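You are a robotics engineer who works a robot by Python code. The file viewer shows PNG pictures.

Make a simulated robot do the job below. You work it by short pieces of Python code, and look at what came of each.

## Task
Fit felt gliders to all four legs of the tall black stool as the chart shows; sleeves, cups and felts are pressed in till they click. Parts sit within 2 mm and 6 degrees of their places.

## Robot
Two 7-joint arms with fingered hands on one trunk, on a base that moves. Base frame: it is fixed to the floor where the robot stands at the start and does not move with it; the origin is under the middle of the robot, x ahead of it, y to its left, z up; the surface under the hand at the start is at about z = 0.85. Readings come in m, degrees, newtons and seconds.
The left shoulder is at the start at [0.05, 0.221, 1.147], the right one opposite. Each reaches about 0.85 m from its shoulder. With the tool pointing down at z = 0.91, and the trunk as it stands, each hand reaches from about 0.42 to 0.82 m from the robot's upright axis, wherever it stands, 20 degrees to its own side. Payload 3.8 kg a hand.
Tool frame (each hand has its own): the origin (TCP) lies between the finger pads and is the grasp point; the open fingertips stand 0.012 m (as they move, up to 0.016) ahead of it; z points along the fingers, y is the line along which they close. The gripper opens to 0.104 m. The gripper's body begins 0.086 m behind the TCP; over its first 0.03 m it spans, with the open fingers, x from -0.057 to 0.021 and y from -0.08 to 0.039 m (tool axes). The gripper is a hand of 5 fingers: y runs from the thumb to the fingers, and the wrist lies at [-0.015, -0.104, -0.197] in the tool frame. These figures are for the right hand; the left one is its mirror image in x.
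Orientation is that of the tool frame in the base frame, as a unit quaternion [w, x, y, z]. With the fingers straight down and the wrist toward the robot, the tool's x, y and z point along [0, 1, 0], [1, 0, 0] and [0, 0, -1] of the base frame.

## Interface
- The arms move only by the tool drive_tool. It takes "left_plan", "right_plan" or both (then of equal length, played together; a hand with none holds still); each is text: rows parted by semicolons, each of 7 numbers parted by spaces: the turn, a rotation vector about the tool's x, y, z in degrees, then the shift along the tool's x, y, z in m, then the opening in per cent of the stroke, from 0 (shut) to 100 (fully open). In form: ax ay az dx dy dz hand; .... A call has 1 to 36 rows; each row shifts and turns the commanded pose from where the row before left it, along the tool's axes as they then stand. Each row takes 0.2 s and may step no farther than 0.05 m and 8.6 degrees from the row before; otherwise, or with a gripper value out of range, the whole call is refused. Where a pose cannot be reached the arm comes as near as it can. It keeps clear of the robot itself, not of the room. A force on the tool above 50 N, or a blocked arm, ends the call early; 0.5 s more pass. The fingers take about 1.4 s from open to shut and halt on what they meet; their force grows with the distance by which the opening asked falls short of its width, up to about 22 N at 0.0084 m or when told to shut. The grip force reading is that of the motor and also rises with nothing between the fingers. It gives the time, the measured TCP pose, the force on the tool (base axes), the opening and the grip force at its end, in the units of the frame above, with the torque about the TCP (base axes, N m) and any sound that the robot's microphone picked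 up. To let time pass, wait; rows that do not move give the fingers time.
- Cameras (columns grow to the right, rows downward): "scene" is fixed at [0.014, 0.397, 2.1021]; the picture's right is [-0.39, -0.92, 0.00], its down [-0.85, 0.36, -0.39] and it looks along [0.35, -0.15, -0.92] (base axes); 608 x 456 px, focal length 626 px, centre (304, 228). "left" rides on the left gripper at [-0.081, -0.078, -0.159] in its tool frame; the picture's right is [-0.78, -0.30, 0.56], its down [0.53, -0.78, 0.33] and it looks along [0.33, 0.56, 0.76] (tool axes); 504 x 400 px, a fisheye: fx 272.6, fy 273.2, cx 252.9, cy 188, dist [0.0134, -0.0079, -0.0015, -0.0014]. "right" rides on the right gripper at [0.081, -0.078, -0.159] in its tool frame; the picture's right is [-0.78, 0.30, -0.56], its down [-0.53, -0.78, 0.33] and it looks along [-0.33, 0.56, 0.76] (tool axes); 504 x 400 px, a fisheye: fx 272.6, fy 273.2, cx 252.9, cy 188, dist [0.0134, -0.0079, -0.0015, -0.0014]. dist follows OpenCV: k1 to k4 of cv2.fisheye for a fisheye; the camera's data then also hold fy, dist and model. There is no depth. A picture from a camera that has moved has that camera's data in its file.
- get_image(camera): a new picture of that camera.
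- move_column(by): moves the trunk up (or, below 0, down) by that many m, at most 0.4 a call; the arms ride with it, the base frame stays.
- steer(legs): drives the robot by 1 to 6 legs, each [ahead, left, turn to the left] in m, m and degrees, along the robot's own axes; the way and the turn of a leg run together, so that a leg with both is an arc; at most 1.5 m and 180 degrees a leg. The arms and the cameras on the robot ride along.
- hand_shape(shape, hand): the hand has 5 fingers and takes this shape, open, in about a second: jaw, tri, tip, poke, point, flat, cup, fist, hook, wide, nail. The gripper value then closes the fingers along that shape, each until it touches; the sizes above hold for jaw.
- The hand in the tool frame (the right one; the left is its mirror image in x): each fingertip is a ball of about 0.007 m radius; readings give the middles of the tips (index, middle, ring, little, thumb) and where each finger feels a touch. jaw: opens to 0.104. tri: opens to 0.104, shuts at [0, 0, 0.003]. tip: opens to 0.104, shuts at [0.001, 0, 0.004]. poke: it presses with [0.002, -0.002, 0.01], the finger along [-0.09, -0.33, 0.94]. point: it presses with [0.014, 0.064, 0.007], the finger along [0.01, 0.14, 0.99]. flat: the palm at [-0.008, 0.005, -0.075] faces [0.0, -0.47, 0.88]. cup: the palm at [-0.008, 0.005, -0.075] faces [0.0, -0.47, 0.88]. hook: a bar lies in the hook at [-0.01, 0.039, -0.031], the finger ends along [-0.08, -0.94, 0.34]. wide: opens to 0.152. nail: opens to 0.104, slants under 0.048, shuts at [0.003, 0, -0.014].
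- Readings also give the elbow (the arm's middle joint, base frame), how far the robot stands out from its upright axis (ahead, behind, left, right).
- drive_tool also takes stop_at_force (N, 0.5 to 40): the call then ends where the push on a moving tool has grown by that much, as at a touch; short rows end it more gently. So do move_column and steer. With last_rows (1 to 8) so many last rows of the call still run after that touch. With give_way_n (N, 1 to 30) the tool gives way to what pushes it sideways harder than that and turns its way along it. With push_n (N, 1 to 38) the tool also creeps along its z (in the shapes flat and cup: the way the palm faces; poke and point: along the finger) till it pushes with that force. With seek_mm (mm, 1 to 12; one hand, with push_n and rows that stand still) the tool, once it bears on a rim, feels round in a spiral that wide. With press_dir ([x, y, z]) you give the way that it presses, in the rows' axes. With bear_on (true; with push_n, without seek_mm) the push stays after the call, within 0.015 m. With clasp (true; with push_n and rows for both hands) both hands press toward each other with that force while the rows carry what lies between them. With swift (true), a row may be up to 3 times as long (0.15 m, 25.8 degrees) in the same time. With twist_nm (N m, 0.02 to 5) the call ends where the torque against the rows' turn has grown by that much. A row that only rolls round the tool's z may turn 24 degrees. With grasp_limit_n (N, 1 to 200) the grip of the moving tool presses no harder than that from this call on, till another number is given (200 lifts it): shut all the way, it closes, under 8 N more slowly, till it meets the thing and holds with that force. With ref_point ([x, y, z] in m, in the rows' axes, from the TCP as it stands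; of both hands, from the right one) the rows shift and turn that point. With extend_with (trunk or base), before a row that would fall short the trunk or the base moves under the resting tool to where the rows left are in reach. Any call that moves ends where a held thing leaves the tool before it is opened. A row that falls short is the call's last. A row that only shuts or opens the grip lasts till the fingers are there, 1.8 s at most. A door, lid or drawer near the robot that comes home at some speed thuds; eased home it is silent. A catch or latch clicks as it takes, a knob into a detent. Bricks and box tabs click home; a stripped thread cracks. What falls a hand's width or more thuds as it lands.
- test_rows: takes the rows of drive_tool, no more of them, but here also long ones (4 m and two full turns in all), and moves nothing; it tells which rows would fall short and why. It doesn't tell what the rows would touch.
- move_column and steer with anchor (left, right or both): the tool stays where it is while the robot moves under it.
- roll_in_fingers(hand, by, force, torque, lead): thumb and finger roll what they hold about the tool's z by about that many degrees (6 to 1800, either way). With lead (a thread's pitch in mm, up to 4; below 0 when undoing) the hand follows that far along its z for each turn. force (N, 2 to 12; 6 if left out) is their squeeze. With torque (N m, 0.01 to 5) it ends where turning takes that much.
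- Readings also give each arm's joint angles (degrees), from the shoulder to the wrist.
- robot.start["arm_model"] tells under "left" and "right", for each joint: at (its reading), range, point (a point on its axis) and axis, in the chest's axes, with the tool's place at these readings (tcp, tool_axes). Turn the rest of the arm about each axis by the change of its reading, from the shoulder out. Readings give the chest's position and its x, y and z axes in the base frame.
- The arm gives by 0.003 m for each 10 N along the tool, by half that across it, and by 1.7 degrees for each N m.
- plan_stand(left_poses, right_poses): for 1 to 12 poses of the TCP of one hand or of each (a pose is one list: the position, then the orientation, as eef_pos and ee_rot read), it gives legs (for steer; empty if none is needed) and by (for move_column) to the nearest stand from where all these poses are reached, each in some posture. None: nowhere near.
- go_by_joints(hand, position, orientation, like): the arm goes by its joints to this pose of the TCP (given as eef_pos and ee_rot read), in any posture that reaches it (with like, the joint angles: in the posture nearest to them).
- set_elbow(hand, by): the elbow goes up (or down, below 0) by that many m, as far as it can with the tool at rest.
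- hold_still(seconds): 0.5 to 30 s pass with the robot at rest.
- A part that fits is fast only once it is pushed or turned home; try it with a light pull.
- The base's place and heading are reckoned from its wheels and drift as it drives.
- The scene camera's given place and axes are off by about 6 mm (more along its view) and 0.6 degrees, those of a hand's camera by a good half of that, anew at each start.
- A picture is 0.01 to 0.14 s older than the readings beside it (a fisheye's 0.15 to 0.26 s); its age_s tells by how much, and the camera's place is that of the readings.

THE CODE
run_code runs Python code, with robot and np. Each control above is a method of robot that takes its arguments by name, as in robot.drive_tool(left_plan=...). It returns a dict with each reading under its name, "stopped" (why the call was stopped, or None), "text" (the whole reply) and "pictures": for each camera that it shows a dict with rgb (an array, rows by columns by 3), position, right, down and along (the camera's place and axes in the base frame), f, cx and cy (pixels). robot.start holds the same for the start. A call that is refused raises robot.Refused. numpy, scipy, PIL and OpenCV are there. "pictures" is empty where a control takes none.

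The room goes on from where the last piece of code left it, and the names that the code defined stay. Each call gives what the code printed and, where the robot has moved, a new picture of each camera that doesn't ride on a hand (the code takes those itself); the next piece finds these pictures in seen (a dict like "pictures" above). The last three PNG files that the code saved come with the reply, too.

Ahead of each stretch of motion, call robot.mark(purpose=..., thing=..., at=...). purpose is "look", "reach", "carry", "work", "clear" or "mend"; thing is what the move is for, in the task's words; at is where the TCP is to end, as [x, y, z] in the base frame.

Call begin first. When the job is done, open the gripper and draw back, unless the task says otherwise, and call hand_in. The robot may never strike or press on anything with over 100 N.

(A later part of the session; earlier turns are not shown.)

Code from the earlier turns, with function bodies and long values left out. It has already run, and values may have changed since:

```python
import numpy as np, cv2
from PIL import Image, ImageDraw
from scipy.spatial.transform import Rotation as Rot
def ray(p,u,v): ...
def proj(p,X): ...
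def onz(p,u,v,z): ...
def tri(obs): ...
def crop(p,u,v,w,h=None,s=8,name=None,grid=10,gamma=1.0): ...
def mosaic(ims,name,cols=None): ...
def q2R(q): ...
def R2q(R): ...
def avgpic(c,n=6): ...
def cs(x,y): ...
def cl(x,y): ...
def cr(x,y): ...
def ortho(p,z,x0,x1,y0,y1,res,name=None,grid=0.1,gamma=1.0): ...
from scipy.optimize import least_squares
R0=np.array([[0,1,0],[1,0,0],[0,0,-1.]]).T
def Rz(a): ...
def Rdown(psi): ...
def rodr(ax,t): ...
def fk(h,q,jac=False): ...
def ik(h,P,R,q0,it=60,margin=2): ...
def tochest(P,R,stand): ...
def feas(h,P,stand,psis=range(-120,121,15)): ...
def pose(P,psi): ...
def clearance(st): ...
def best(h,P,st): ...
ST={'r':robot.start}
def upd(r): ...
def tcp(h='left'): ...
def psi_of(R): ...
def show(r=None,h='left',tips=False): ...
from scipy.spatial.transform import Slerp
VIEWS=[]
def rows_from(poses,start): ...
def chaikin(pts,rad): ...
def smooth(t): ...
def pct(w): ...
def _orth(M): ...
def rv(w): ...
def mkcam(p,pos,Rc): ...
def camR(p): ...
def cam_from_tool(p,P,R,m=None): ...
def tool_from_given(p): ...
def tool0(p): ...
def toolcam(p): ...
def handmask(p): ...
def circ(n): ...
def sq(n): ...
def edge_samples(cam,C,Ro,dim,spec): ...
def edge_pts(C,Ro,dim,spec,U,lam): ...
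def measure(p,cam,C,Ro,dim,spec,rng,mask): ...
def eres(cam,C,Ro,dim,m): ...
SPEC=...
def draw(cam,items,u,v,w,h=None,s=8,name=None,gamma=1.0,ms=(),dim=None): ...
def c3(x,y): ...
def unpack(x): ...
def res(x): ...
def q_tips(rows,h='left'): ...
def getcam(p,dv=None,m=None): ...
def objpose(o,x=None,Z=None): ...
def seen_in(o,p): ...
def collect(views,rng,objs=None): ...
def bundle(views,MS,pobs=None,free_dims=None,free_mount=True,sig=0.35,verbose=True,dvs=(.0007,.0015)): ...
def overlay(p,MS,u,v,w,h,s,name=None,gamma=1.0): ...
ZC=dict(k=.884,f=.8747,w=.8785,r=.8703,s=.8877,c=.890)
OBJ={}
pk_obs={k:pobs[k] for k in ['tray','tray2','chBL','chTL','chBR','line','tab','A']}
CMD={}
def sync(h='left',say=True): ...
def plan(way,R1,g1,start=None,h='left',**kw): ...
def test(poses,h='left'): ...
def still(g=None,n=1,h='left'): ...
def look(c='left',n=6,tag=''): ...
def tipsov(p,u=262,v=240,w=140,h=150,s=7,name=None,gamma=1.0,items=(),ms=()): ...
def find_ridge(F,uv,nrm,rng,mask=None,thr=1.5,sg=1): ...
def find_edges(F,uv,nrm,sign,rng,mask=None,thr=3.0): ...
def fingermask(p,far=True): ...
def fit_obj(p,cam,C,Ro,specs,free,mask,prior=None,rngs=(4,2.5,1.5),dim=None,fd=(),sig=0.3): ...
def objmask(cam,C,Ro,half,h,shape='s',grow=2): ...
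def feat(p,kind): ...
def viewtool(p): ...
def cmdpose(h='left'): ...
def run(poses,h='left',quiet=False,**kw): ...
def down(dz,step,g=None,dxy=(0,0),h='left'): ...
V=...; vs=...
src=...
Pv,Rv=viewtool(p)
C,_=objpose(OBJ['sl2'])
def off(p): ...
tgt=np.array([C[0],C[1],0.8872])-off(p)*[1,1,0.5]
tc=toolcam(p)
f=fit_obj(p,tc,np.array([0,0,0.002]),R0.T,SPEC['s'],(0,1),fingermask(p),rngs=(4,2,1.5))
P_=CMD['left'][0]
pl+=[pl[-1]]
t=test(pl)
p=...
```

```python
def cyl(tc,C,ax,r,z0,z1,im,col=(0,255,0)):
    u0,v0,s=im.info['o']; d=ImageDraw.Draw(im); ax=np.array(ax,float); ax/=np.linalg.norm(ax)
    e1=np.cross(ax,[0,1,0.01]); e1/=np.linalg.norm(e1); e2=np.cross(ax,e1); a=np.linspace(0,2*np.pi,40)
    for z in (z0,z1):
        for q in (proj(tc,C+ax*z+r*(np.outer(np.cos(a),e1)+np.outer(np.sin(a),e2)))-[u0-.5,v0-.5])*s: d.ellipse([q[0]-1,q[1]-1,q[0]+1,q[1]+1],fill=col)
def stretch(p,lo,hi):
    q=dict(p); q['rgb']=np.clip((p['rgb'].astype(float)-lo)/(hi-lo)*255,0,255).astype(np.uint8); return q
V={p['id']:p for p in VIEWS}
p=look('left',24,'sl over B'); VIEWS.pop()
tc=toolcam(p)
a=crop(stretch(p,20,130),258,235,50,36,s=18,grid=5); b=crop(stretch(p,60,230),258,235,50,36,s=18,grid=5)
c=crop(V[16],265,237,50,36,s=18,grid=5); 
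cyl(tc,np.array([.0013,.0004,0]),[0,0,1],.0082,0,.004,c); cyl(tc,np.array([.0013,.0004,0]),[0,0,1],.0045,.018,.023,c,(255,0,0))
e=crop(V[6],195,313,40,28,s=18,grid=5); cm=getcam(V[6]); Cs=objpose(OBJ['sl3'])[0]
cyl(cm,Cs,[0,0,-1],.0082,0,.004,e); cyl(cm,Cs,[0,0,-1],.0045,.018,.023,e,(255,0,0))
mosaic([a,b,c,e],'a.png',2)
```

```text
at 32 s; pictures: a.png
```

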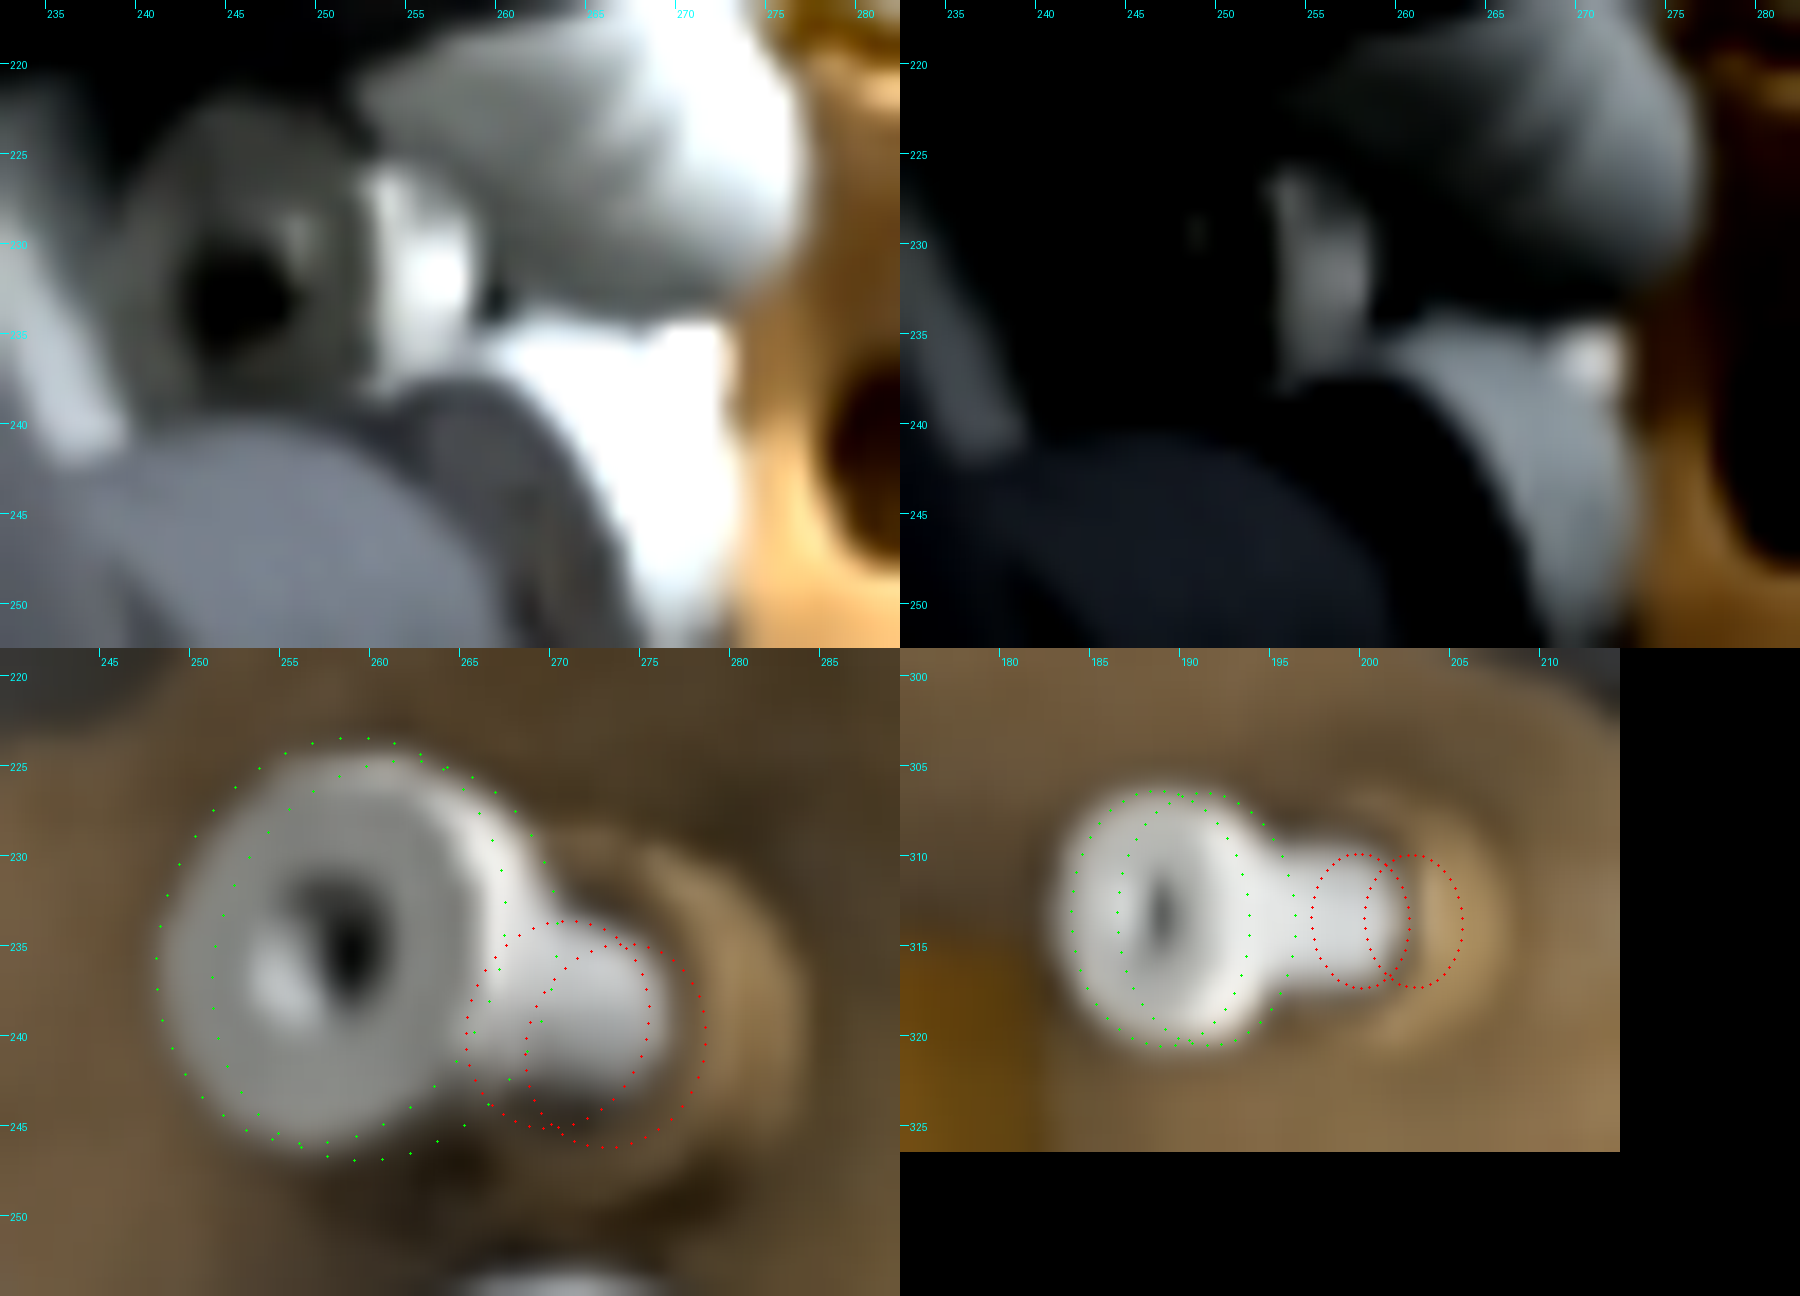

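```python
p=V[18]; tc=toolcam(p)
def circum(t):
    A=2*(t[1:,:2]-t[0,:2]); b=(t[1:,:2]**2).sum(1)-(t[0,:2]**2).sum(); c=np.linalg.solve(A,b); return np.r_[c,t[:,2].mean()],np.linalg.norm(t[0,:2]-c)
G,rg=circum(p['tips'][[0,1,4]]); print(G*1000,rg)
def ring(C,ax,r,z,n=120):
    e1=np.cross(ax,[0,1,0.01]); e1/=np.linalg.norm(e1); e2=np.cross(ax,e1); a=np.linspace(0,2*np.pi,n)
    return proj(tc,C+ax*z+r*(np.outer(np.cos(a),e1)+np.outer(np.sin(a),e2)))
def ff(x,Ls):
    C=x[:3]/1000; ax=np.array([x[3],x[4],1.]); ax/=np.linalg.norm(ax)
    t=ring(C,ax,.0079,0); b=ring(C,ax,.0079,.0052); e=ring(C,ax,.0042,Ls); s=(G-C)@ax; g=(C+s*ax-G)*1000
    return np.r_[(t[:,0].min()-238.2)/.7,(t[:,0].max()-253.3)/.5,(t[:,1].min()-221.7)/.5,(t[t[:,1].argmin(),0]-246)/1.5,(b[:,0].max()-258.8)/.7,(b[b[:,0].argmax(),1]-232)/2,(e[:,0].max()-273)/.5,(e[e[:,0].argmax(),1]-236)/2,(proj(tc,C+ax*.002)-[246.7,233])/.6,g[:2]/.7]
for Ls in (.022,.024,.026,.028):
    so=least_squares(ff,[3,3,-10,0,0],args=(Ls,)); x=so.x; ax=np.array([x[3],x[4],1.]); ax/=np.linalg.norm(ax)
    print(Ls,x[:3],np.degrees(np.arctan(x[3:])),'tip',x[:3]+ax*Ls*1000,'cost',so.cost.round(2),so.fun.round(1))
# leg B with its collar, from two hand yaws
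OBJ['Bk']=dict(k='kt',z='kB',x=np.array([.4287,.465,np.radians(-7)]),skip=(15,16,17)); OBJ['Bk']['from']=14
SPEC['kt']=[('s','km',None,None,'yellow',2,'all'),('c','tr',None,None,'dark',1,'all')]; ZC['kB']=.9965
for i in (14,18):
    q=V[i]; g=fit_obj(q,getcam(q),np.array([.4287,.465,.9965]),Rz(-7),SPEC['kt'][1:],(0,1),None,fd=('tr',)); uv=proj(getcam(q),g['C']); print(i,g['C'],uv,g['dim']['tr'],g['med'],off(q)*1000)
    q['hole']=uv
print(tri([(getcam(V[i]),*V[i]['hole']) for i in (14,18)]+[(getcam(V[0]),177,285.6)]))
```

```text
[1.7396 1.8434 2.6333] 0.010130840867761056
0.022 [ 5.225   1.8381 -9.0937] [-16.7935  -1.3917] tip [-1.1296  1.3266 11.9623] cost 2.86 [ 0.6 -0.9 -0.2  0.3 -0.2  0.1 -1.  -0.5  1.7  0.2 -0.1 -0.4]
0.024 [ 4.9781  1.4822 -9.9402] [-13.7151   0.9383] tip [-0.7114  1.864  13.3725] cost 1.2 [-0.7 -0.3 -0.3  0.1 -0.2  0.4  0.  -0.5  1.1  0.2  0.2 -0.2]
0.026 [  4.6667   1.0766 -10.787 ] [-10.8117   3.0296] tip [-0.2039  2.4264 14.717 ] cost 2.47 [-1.8  0.4 -0.4 -0.  -0.2  0.4  0.7 -0.5  0.5  0.3  0.5 -0.1]
0.028 [  4.3232   0.6588 -11.6005] [-8.2191  4.9097] tip [ 0.3347  3.0307 16.0123] cost 5.26 [-2.6  1.1 -0.4 -0.1 -0.2  0.5  1.1 -0.5  0.1  0.3  0.7  0.1]
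14 [0.4285 0.4667 0.9965] [257.141  236.7264] 0.004902741510740885 0.06867276656640307 [-0.289   0.8083 -1.182 ]
18 [0.4285 0.4659 0.9965] [283.2942 242.1273] 0.004918695382770376 0.1096070726792236 [ 0.695   1.7822 -0.9498]
(array([0.427 , 0.4656, 0.9991]), array([0.0001, 0.0004, 0.0005]))
at 32 s; pictures: none, as the robot has not moved
```

```python
def Rlean(psi,a):
    """tool pointing down at yaw psi, leaned so that the tool-frame axis a is plumb"""
    a=np.array(a,float); a/=np.linalg.norm(a); w=np.cross(a,[0,0,1.]); s=np.linalg.norm(w)
    return Rdown(psi)@(rv(w/s*np.arcsin(s)) if s>1e-9 else np.eye(3))
tipT=np.array([-.0007,.0019,.0134]); axT=np.array([-.237,.016,.971])
Rn=Rlean(-45,[-np.sin(np.radians(8)),0.01,np.cos(np.radians(8))]); print(Rn@axT)
H=onz(getcam(V[18]),*V[18]['hole'],.9985)
tgt=H+[0,0,.0045]-Rn@tipT-off(V[18])*0.7; print(H,tgt)
pl=plan([tgt],Rn,0,v=0.006); pl+=[pl[-1]]; print(len(pl),test(pl))
run(pl); print(ST['r']['left_fingertips'])
p=look('left',16,'sl near B'); cam=getcam(p); Pv,Rv=viewtool(p); print(off(p)*1000)
g=fit_obj(p,cam,H,Rz(-7),SPEC['kt'][:1],(0,1),fingermask(p),rngs=(3,2,1.5)); print(g['C'],g['med'],g['n'])
g18=fit_obj(V[18],getcam(V[18]),H,Rz(-7),SPEC['kt'][:1],(0,1),fingermask(V[18]),rngs=(3,2,1.5)); print(g18['C'],g18['med'],g18['n'])
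print('tip',Pv+Rv@tipT)
im=draw(cam,[(H,Rz(-7),SPEC['kt'][1:]),(g['C'],Rz(-7),SPEC['kt'][:1])],268,240,80,80,13,gamma=.8); cyl(toolcam(p),tipT,axT,.0044,0,-.024,im,(255,0,0)); im.save('a.png')
```

```text
[-0.0661 -0.0747 -0.9946]
[0.4274 0.466  0.9985] [0.4248 0.4651 1.0171]
5 every row is in reach
t 33.3 P [0.4252 0.4654 1.0177] psi -45.06 z [0.0907 0.1044] F [0.4, -0.7, 0.4] T [-0.02, 0.01, -0.01] w 0.0019 g 12.2 stop None
    q [-15.0, 68.8, 24.3, 98.5, 92.6, -68.4, -50.8] elb [0.0154, 0.4998, 1.1748]
     left_touch [[-0.0032, 0.0043, -0.0001], [0.0054, 0.0034, 0.002], None, None, [0.0013, -0.0038, 0.0006]]
     left joints allow a turn about the tool's z of [140.0, -130.0]
[[-0.0083, 0.0032, 0.0029], [0.0104, 0.0071, 0.0031], [0.0246, -0.0044, -0.0658], [0.0379, -0.006, -0.0704], [-0.0002, -0.0081, 0.0019]]
[-0.0031  0.5769 -0.5704]
[0.4265 0.4643 0.9985] 0.2584642144257456 17
[0.4269 0.4665 0.9985] 0.10312144735400132 13
tip [0.4269 0.4653 1.0031]
at 33 s; pictures: scene, a.png
```

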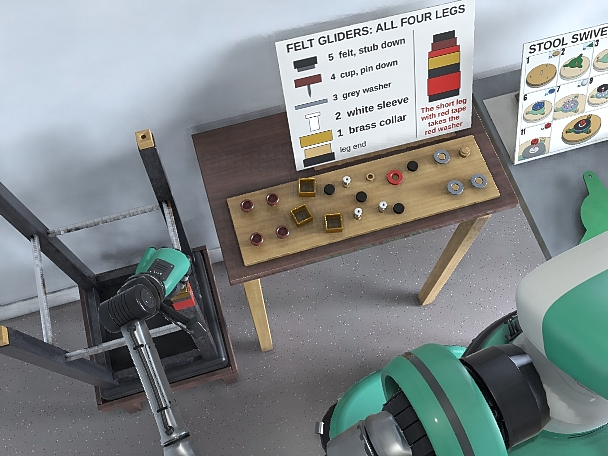

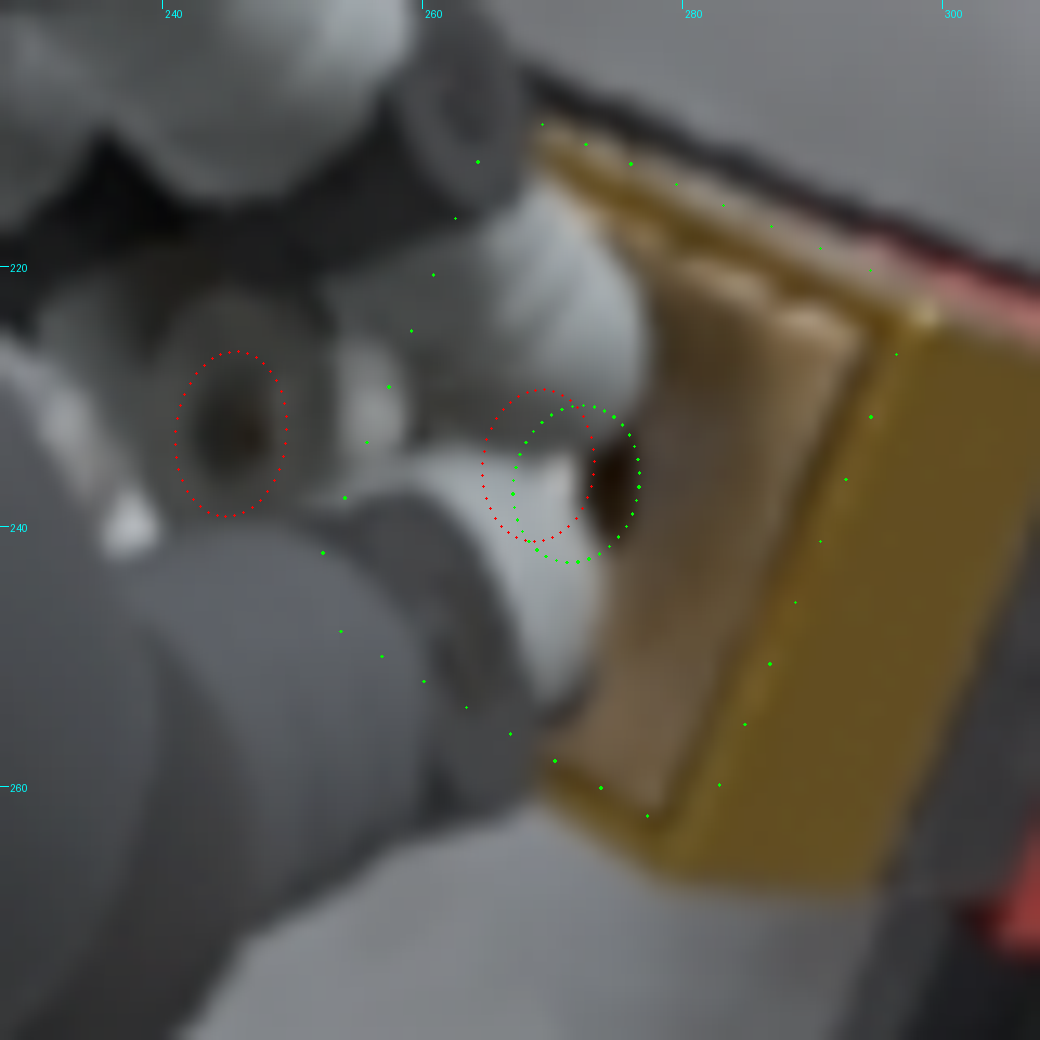

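```python
robot.mark(purpose='work',thing='white sleeve',at=[0.4253,0.4658,1.010])
run(down(0.011,0.002,dxy=(0.0005,0.0006)),stop_at_force=3.5); print(ST['r']['left_fingertips'])
p=look('left',16,'sl in B'); cam=getcam(p); Pv,Rv=viewtool(p); print(off(p)*1000,'tip',Pv+Rv@tipT,'balls',(Pv+p['tips'][[0,1,4]]@Rv.T))
im=draw(cam,[(H,Rz(-7),SPEC['kt'][1:]),(H,Rz(-7),SPEC['kt'][:1])],268,240,80,80,13,gamma=.8); cyl(toolcam(p),tipT,axT,.0044,0,-.024,im,(255,0,0)); im.save('a.png')
```

```text
t 35.2 P [0.4255 0.4664 1.0104] psi -45.06 z [0.0915 0.1026] F [1.4, -0.5, 0.0] T [0.01, -0.02, 0.0] w 0.0031 g 12.5 stop stopped in row 6 (left hand): the force on the tool changed by as much as was asked; the commanded pose now lies on the row's line, as far along as the tool got
    q [-14.7, 68.5, 23.2, 98.0, 92.4, -67.6, -51.4] elb [0.0169, 0.4971, 1.1727]
     left_touch [[-0.0041, 0.0039, 0.0019], [0.0064, 0.005, 0.0018], None, None, [0.0003, -0.0031, 0.0007]]
     left joints allow a turn about the tool's z of [140.0, -130.0]
     stopped in row 6 (left hand) the force on the tool changed by as much as was asked; the commanded pose now lies on the row's line, as far along as the tool got
   sync d [-0.19 -0.11  3.42] [-0.04 -0.02  0.02]
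   cmd [0.4251 0.4656 1.0095]
[[-0.0083, 0.0032, 0.0029], [0.0105, 0.0067, 0.0039], [0.0246, -0.0044, -0.0658], [0.0379, -0.006, -0.0704], [-0.0002, -0.0081, 0.0019]]
[-0.1095  0.4098 -0.3801] tip [0.4271 0.4656 0.9957] balls [[0.4217 0.4583 1.005 ]
 [0.4375 0.469  1.0066]
 [0.4193 0.4718 1.0073]]
at 35 s; pictures: scene, a.png
```

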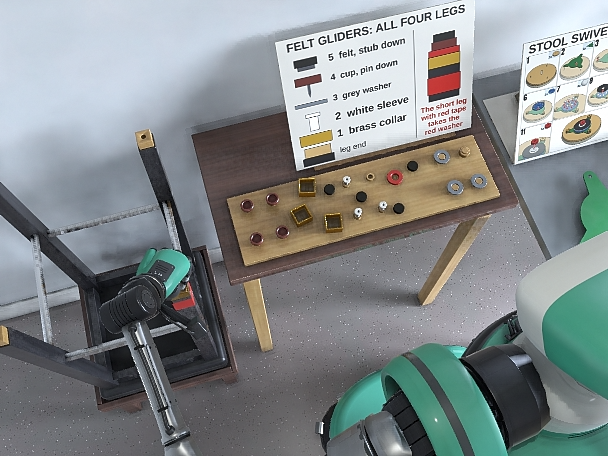

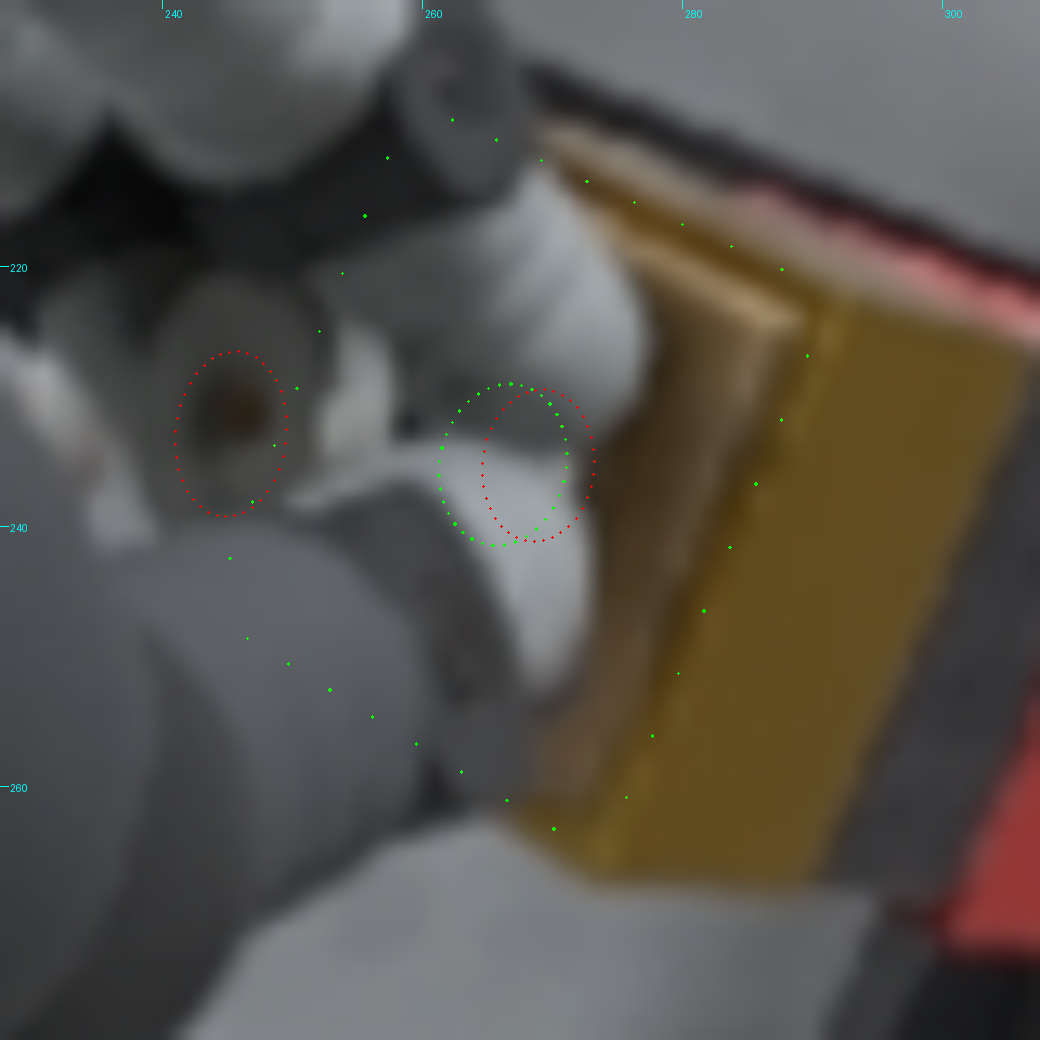

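```python
run(still(pct(0.009))); print(ST['r']['left_fingertips'])
p=look('left',12,'sl loose B'); cam=getcam(p); Pv,Rv=viewtool(p)
im=draw(cam,[(H,Rz(-7),SPEC['kt'][1:])],268,240,80,80,13,gamma=.7); cyl(cam,H,[0,0,1],.008,0.0052,.019,im,(255,0,0)); im.save('a.png')
```

```text
t 36.1 P [0.4244 0.4653 1.0095] psi -45.06 z [0.0907 0.1044] F [0.1, -0.2, 1.1] T [-0.01, -0.04, 0.04] w 0.007 g 0.0 stop None
    q [-14.9, 68.4, 23.5, 98.1, 92.3, -67.7, -51.4] elb [0.0169, 0.4971, 1.1727]
     left_mean force [1.1, -0.41, 1.33]
     left_touch [[-0.0071, 0.0046, 0.006], [0.0052, 0.0057, 0.003], None, None, None]
     right_mean force [-0.16, 0.03, -0.11]
     left joints allow a turn about the tool's z of [140.0, -130.0]
[[-0.0081, 0.0058, 0.0026], [0.0103, 0.0103, 0.0039], [0.0246, -0.0044, -0.0658], [0.0379, -0.006, -0.0704], [0.0002, -0.0103, 0.0016]]
at 36 s; pictures: scene, a.png
```

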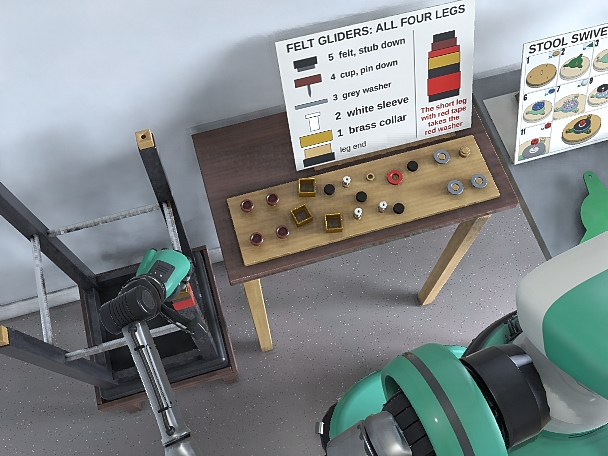

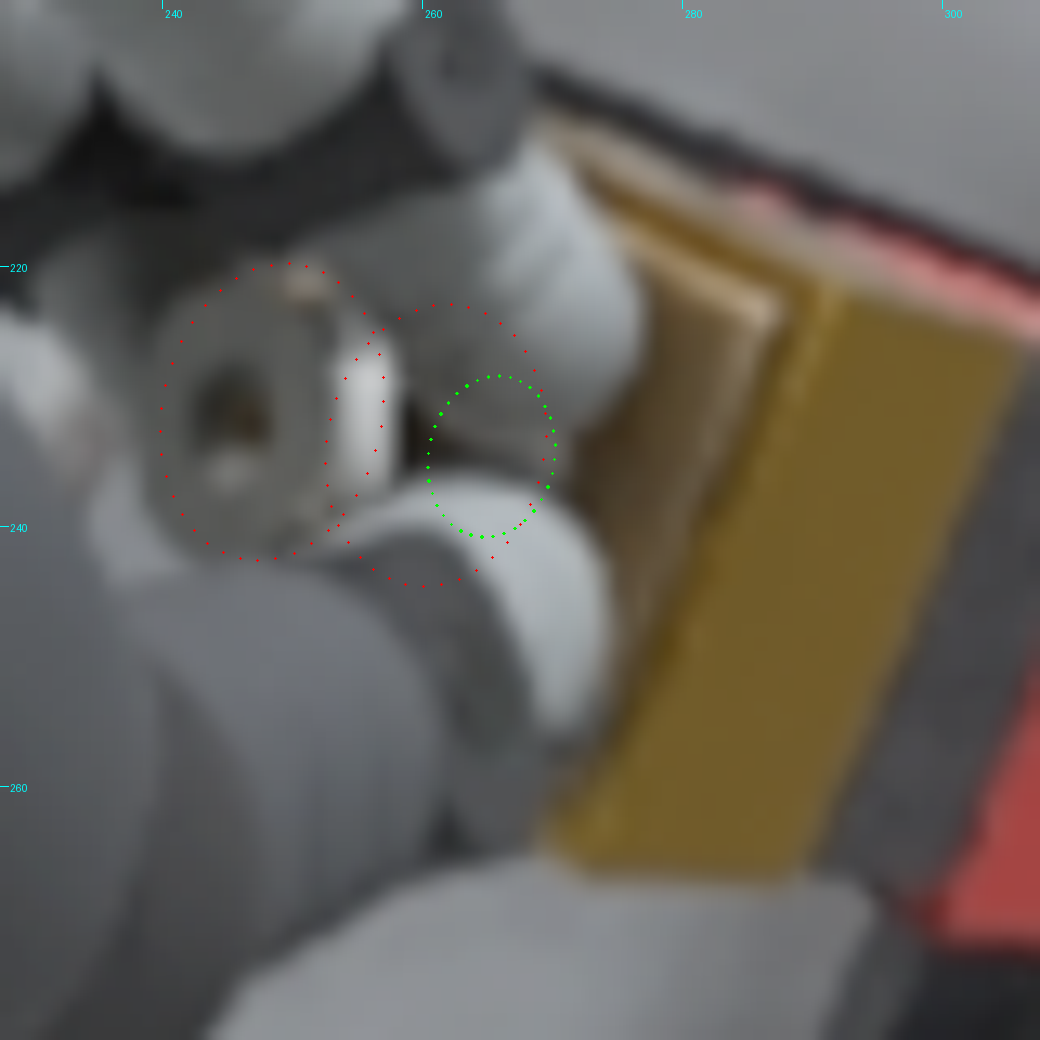

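```python
run(down(-0.001,0.002,g=pct(0.018))+down(-0.001,0.002,g=pct(0.018))); print(ST['r']['left_fingertips'])
p=look('left',12,'sl loose B'); cam=getcam(p); Pv,Rv=viewtool(p)
im=draw(cam,[(H,Rz(-7),SPEC['kt'][1:])],268,240,80,80,13,gamma=.7); cyl(cam,H,[0,0,1],.008,0.0052,.019,im,(255,0,0)); im.save('a.png')
```

```text
t 37.0 P [0.4256 0.4643 1.0098] psi -45.06 z [0.0896 0.1018] F [0.1, 0.2, -0.1] T [-0.01, -0.01, -0.03] w 0.0201 g 0.0 stop None
    q [-14.9, 68.4, 23.6, 98.2, 92.3, -67.8, -51.4] elb [0.0169, 0.4971, 1.1727]
     left joints allow a turn about the tool's z of [140.0, -130.0]
[[-0.0075, 0.0163, 0.0043], [0.0091, 0.0157, 0.0031], [0.0243, -0.0058, -0.0584], [0.0365, -0.0086, -0.0636], [-0.0002, -0.0159, 0.0031]]
at 37 s; pictures: scene, a.png
```

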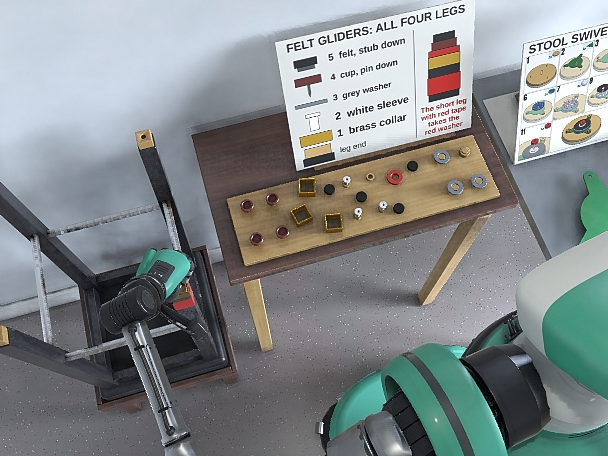

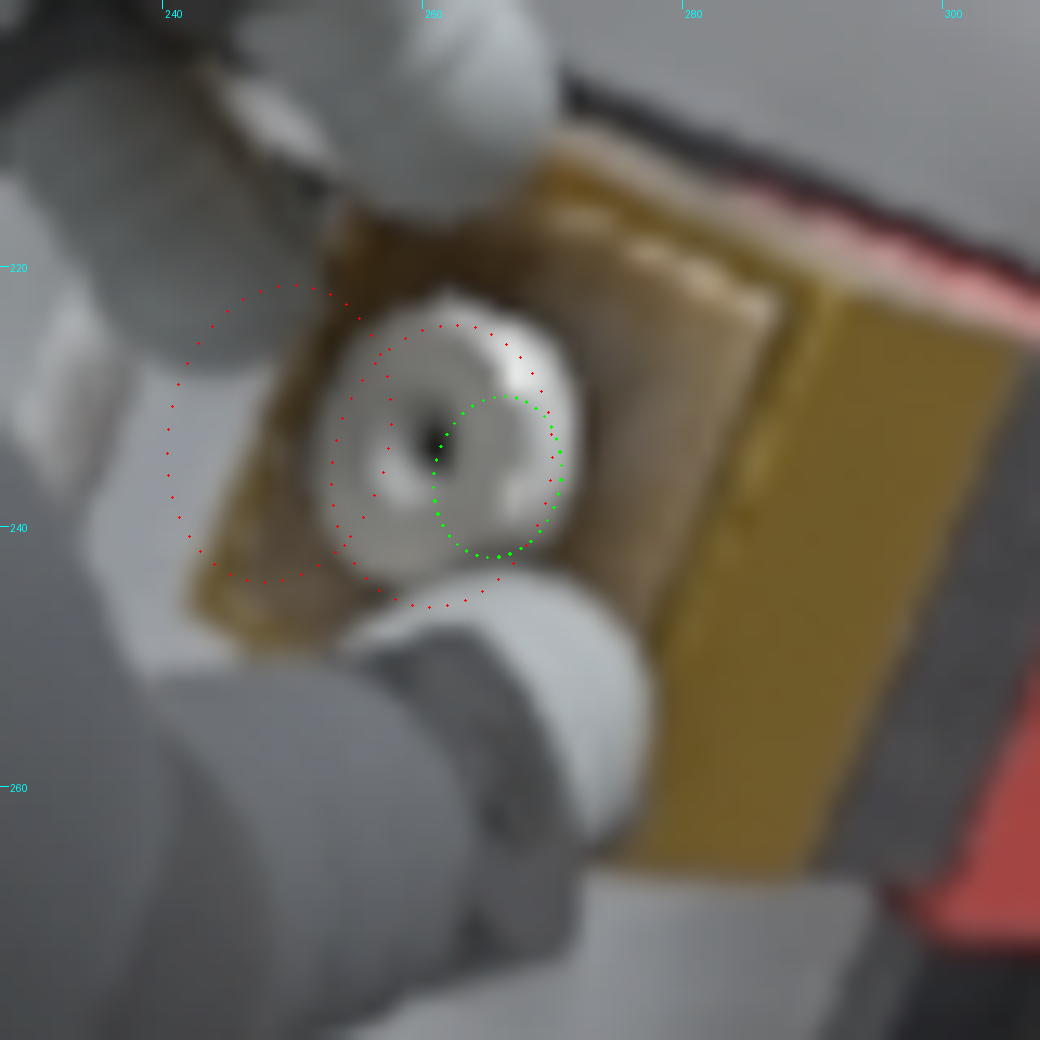

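```python
P_,R_=CMD['left']; g=ST['g_left']; Rn=Rdown(-45)
top=np.array([.4274,.4658,1.021])-Rn@[0,.001,0]
sl=Slerp([0,1],Rot.from_matrix([R_,Rn]))
pl=[(P_+[0,0,.007],sl(.3).as_matrix(),g),(top,sl(.8).as_matrix(),g),(top,Rn,0),(top,Rn,0)]
run(pl); print(ST['r']['left_fingertips'])
p=look('left',8,'press hover B'); cam=getcam(p); Pv,Rv=viewtool(p); print(off(p)*1000); print(circum(p['tips'][[0,1,4]]))
im=draw(cam,[(H,Rz(-7),SPEC['kt'][1:])],268,240,80,80,13,gamma=.7); cyl(cam,H,[0,0,1],.008,0.002,.007,im,(255,0,0)); im.save('a.png')
```

```text
t 38.3 P [0.4256 0.467  1.0209] psi -45.08 z [0.0037 0.0015] F [-0.9, 1.0, -0.1] T [0.01, -0.01, -0.03] w 0.0037 g 0.0 stop None
    q [-5.4, 73.3, 13.7, 90.5, 101.8, -71.5, -51.9] elb [0.0384, 0.5027, 1.193]
     left joints allow a turn about the tool's z of [130.0, -230.0]
[[-0.0091, 0.0056, 0.0039], [0.0091, 0.0084, 0.0039], [0.025, -0.007, -0.0549], [0.0361, -0.0079, -0.0619], [-0.0005, -0.0098, 0.0028]]
[-1.071   0.6366 -0.5172]
(array([0.0009, 0.0011, 0.0035]), np.float64(0.010979255912750086))
at 38 s; pictures: scene, a.png
```

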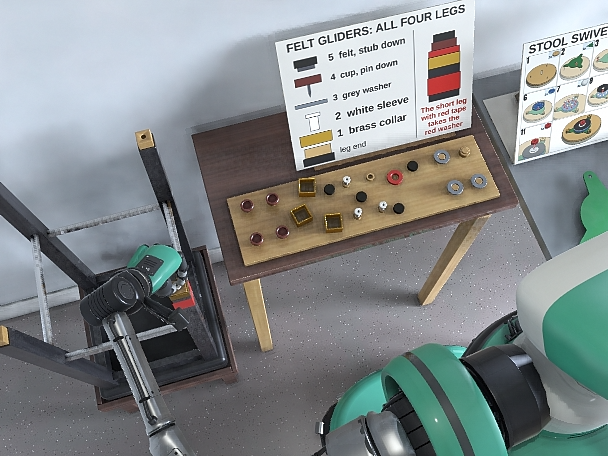

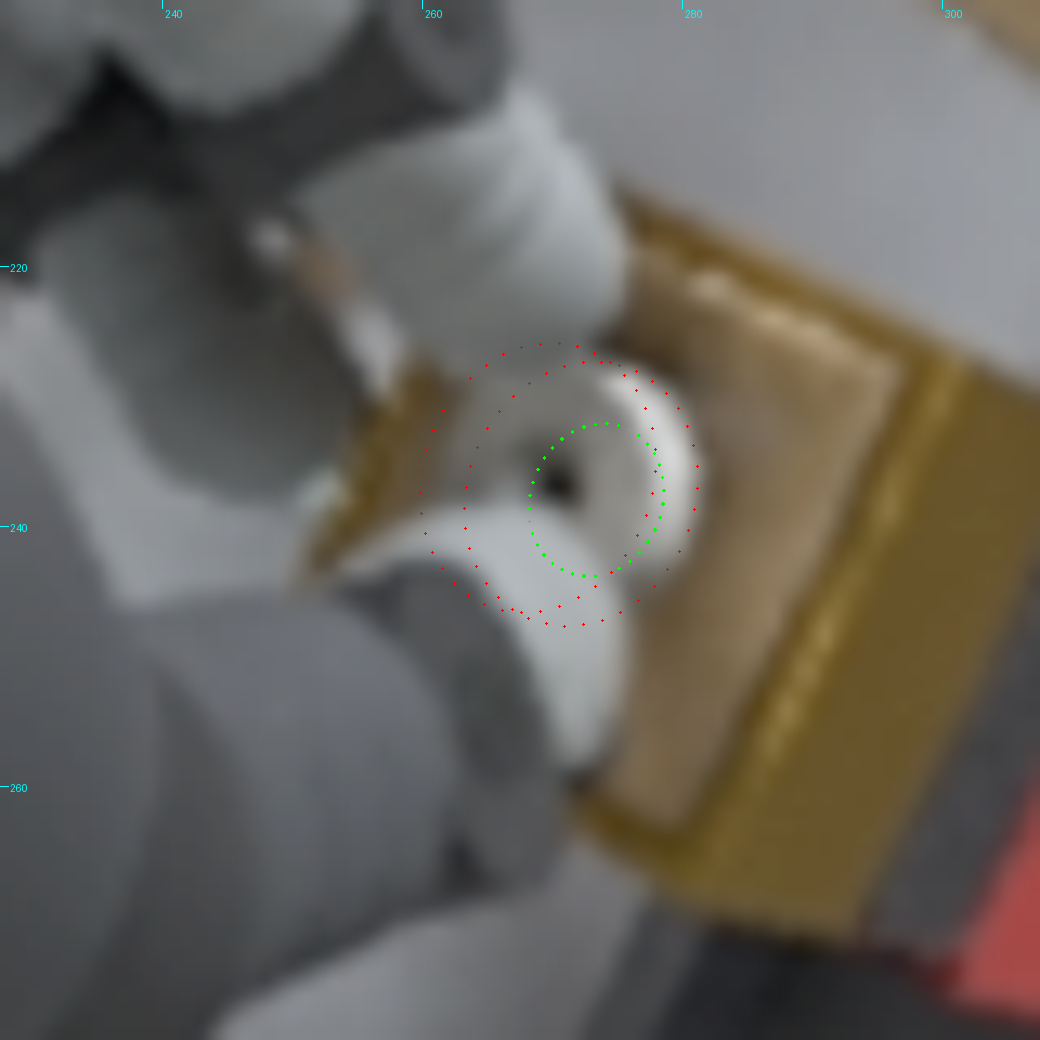

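```python
P_,R_=CMD['left']
pl=[(P_+[0.0005,0,-.002],R_,0)]+[(P_+[0.0005,0,-.003],R_,0)]*5
r=run(pl,push_n=20,grasp_limit_n=200); print(ST['r']['left_fingertips']); print(r['text'][-600:])
p=look('left',8,'pressed B'); cam=getcam(p); Pv,Rv=viewtool(p); print(off(p)*1000)
im=draw(cam,[(H,Rz(-7),SPEC['kt'][1:])],268,240,80,80,13,gamma=.7); im.save('a.png')
```

```text
t 40.0 P [0.4236 0.463  1.0099] psi -45.44 z [0.0063 0.0004] F [-12.9, -10.5, 17.4] T [0.0, 0.05, -0.1] w 0.0001 g 19.1 stop None
    q [-5.4, 72.2, 12.4, 90.3, 101.1, -70.5, -52.9] elb [0.0363, 0.5013, 1.1877]
     left_mean force [-3.16, -1.28, 15.79]
     left_touch [[-0.0009, 0.0041, 0.0105], None, None, None, None]
     right_mean force [-0.03, 0.11, -0.05]
     left joints allow a turn about the tool's z of [130.0, -200.0]
     heard snap
   sync d [  0.28  -0.01 -19.12] [ 0.    0.   -0.01]
   cmd [0.4275 0.4665 0.9989]
[[-0.0044, 0.0009, 0.0038], [0.0087, 0.0004, 0.0012], [0.0253, -0.0049, -0.0639], [0.0361, -0.0057, -0.0682], [0.0005, -0.0044, 0.0015]]
right_fingertips: [[0.0056, 0.0574, 0.0033], [-0.011, 0.0587, 0.0038], [-0.0277, 0.0594, 0.0], [-0.043, 0.0573, -0.0188], [-0.0001, -0.0587, 0.0019]]
right_joint angles: [87.9, 114.6, -63.3, 127.6, -100.2, 80.3, -135.6]
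right_elbow: [-0.0775, -0.5002, 1.2929]
left joints allow a turn about the tool's z of: [130.0, -200.0]
trunk travel left (down, up): [-0.345, 0.111]
robot x, y, heading: [-0.0009, 0.0025, 0.1]
stands out: [0.483, 0.316, 0.602, 0.566]
chest position: [-0.0248, -0.0031, 1.2756]
chest axes: [[0.9995, 0.0004, -0.0308], [-0.0003, 1.0, 0.0024], [0.0308, -0.0024, 0.9995]]
heard: snap
[-4.3016 -3.5421  9.9438]
at 40 s; pictures: scene, a.png
```

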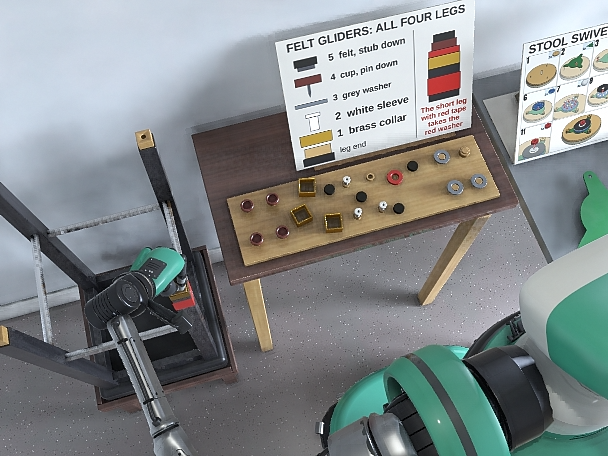

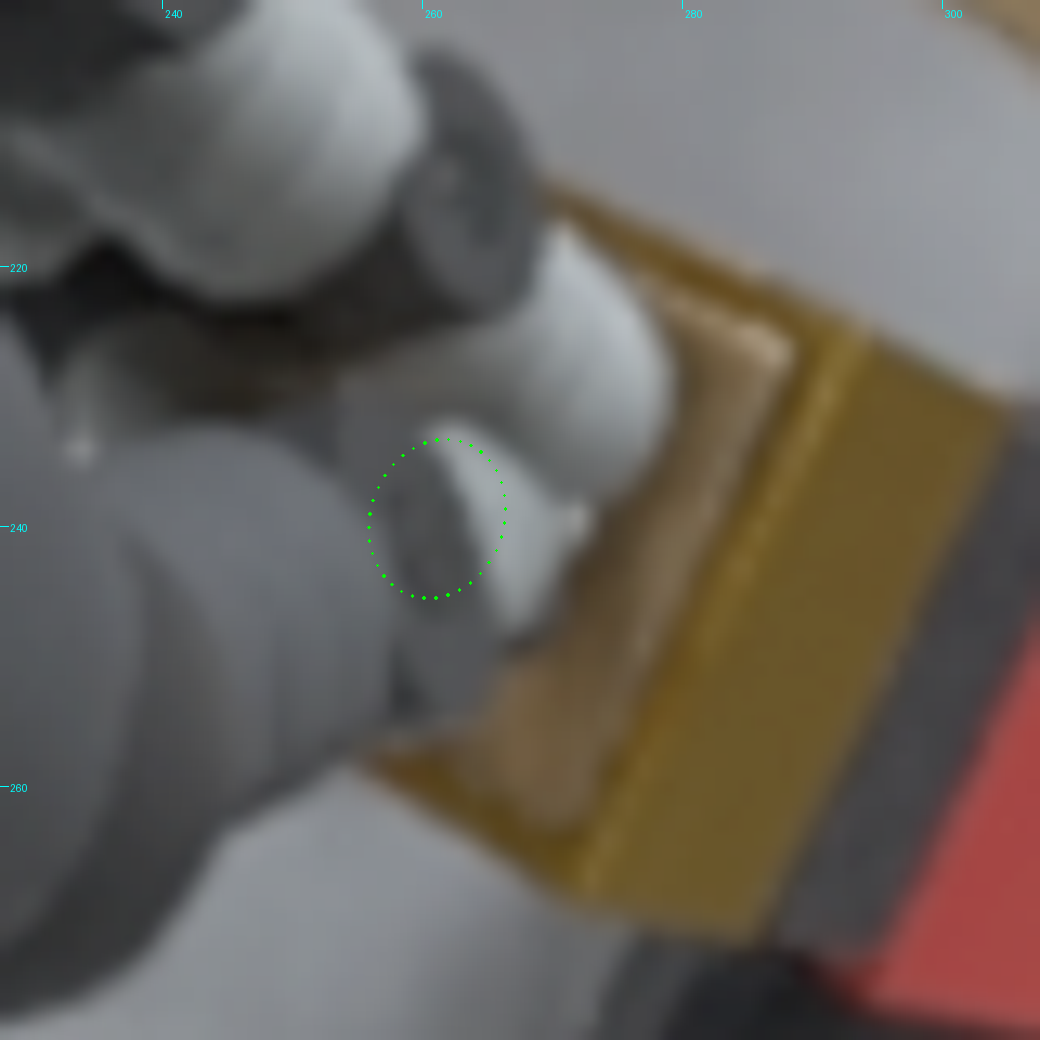

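```python
robot.mark(purpose='clear',thing='white sleeve',at=[0.4275,0.4665,1.045])
P_,R_=CMD['left']
pl=[(P_+[-.002,-.002,.006],R_,0),(P_+[-.002,-.002,.016],R_,0),(P_+[-.001,-.001,.030],R_,5),(P_+[0,0,.042],R_,15),(P_+[0,0,.046],R_,25),(P_+[0,0,.046],R_,25)]
run(pl)
p=look('left',12,'sleeve done B'); cam=getcam(p); print(off(p)*1000)
im=draw(cam,[(H,Rz(-7),SPEC['kt'][:1])],290,243,80,80,13,gamma=.8); cyl(cam,H,[0,0,1],.008,0.0,.004,im,(255,0,0)); im.save('a.png')
s2=look('scene',4,'after sl B')
mosaic([crop(V[0],160,215,70,200,s=5),crop(s2,160,215,70,200,s=5)],'b.png')
def shift(a,b,u,v,w=24):
    A=a['rgb'][v-w:v+w,max(u-w,0):u+w].astype(np.float32).mean(2); B=b['rgb'][v-w:v+w,max(u-w,0):u+w].astype(np.float32).mean(2)
    return np.round(cv2.phaseCorrelate(A,B,cv2.createHanningWindow(A.shape[::-1],cv2.CV_32F))[0],2)
print('stool shift px',shift(V[0],s2,144,140,16),shift(V[0],s2,12,336,12))
```

```text
t 41.7 P [0.4284 0.4664 1.0442] psi -45.08 z [ 0.0045 -0.0003] F [-1.1, 0.0, 0.3] T [0.01, -0.01, 0.02] w 0.0256 g 0.1 stop None
    q [-4.0, 74.5, 14.9, 90.9, 102.3, -73.7, -50.2] elb [0.0407, 0.5053, 1.2029]
     left joints allow a turn about the tool's z of [130.0, -230.0]
[-0.0241  0.6516 -1.1382]
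stool shift px [-0.05  0.06] [-0.23  0.14]
at 42 s; pictures: scene, a.png, b.png
```

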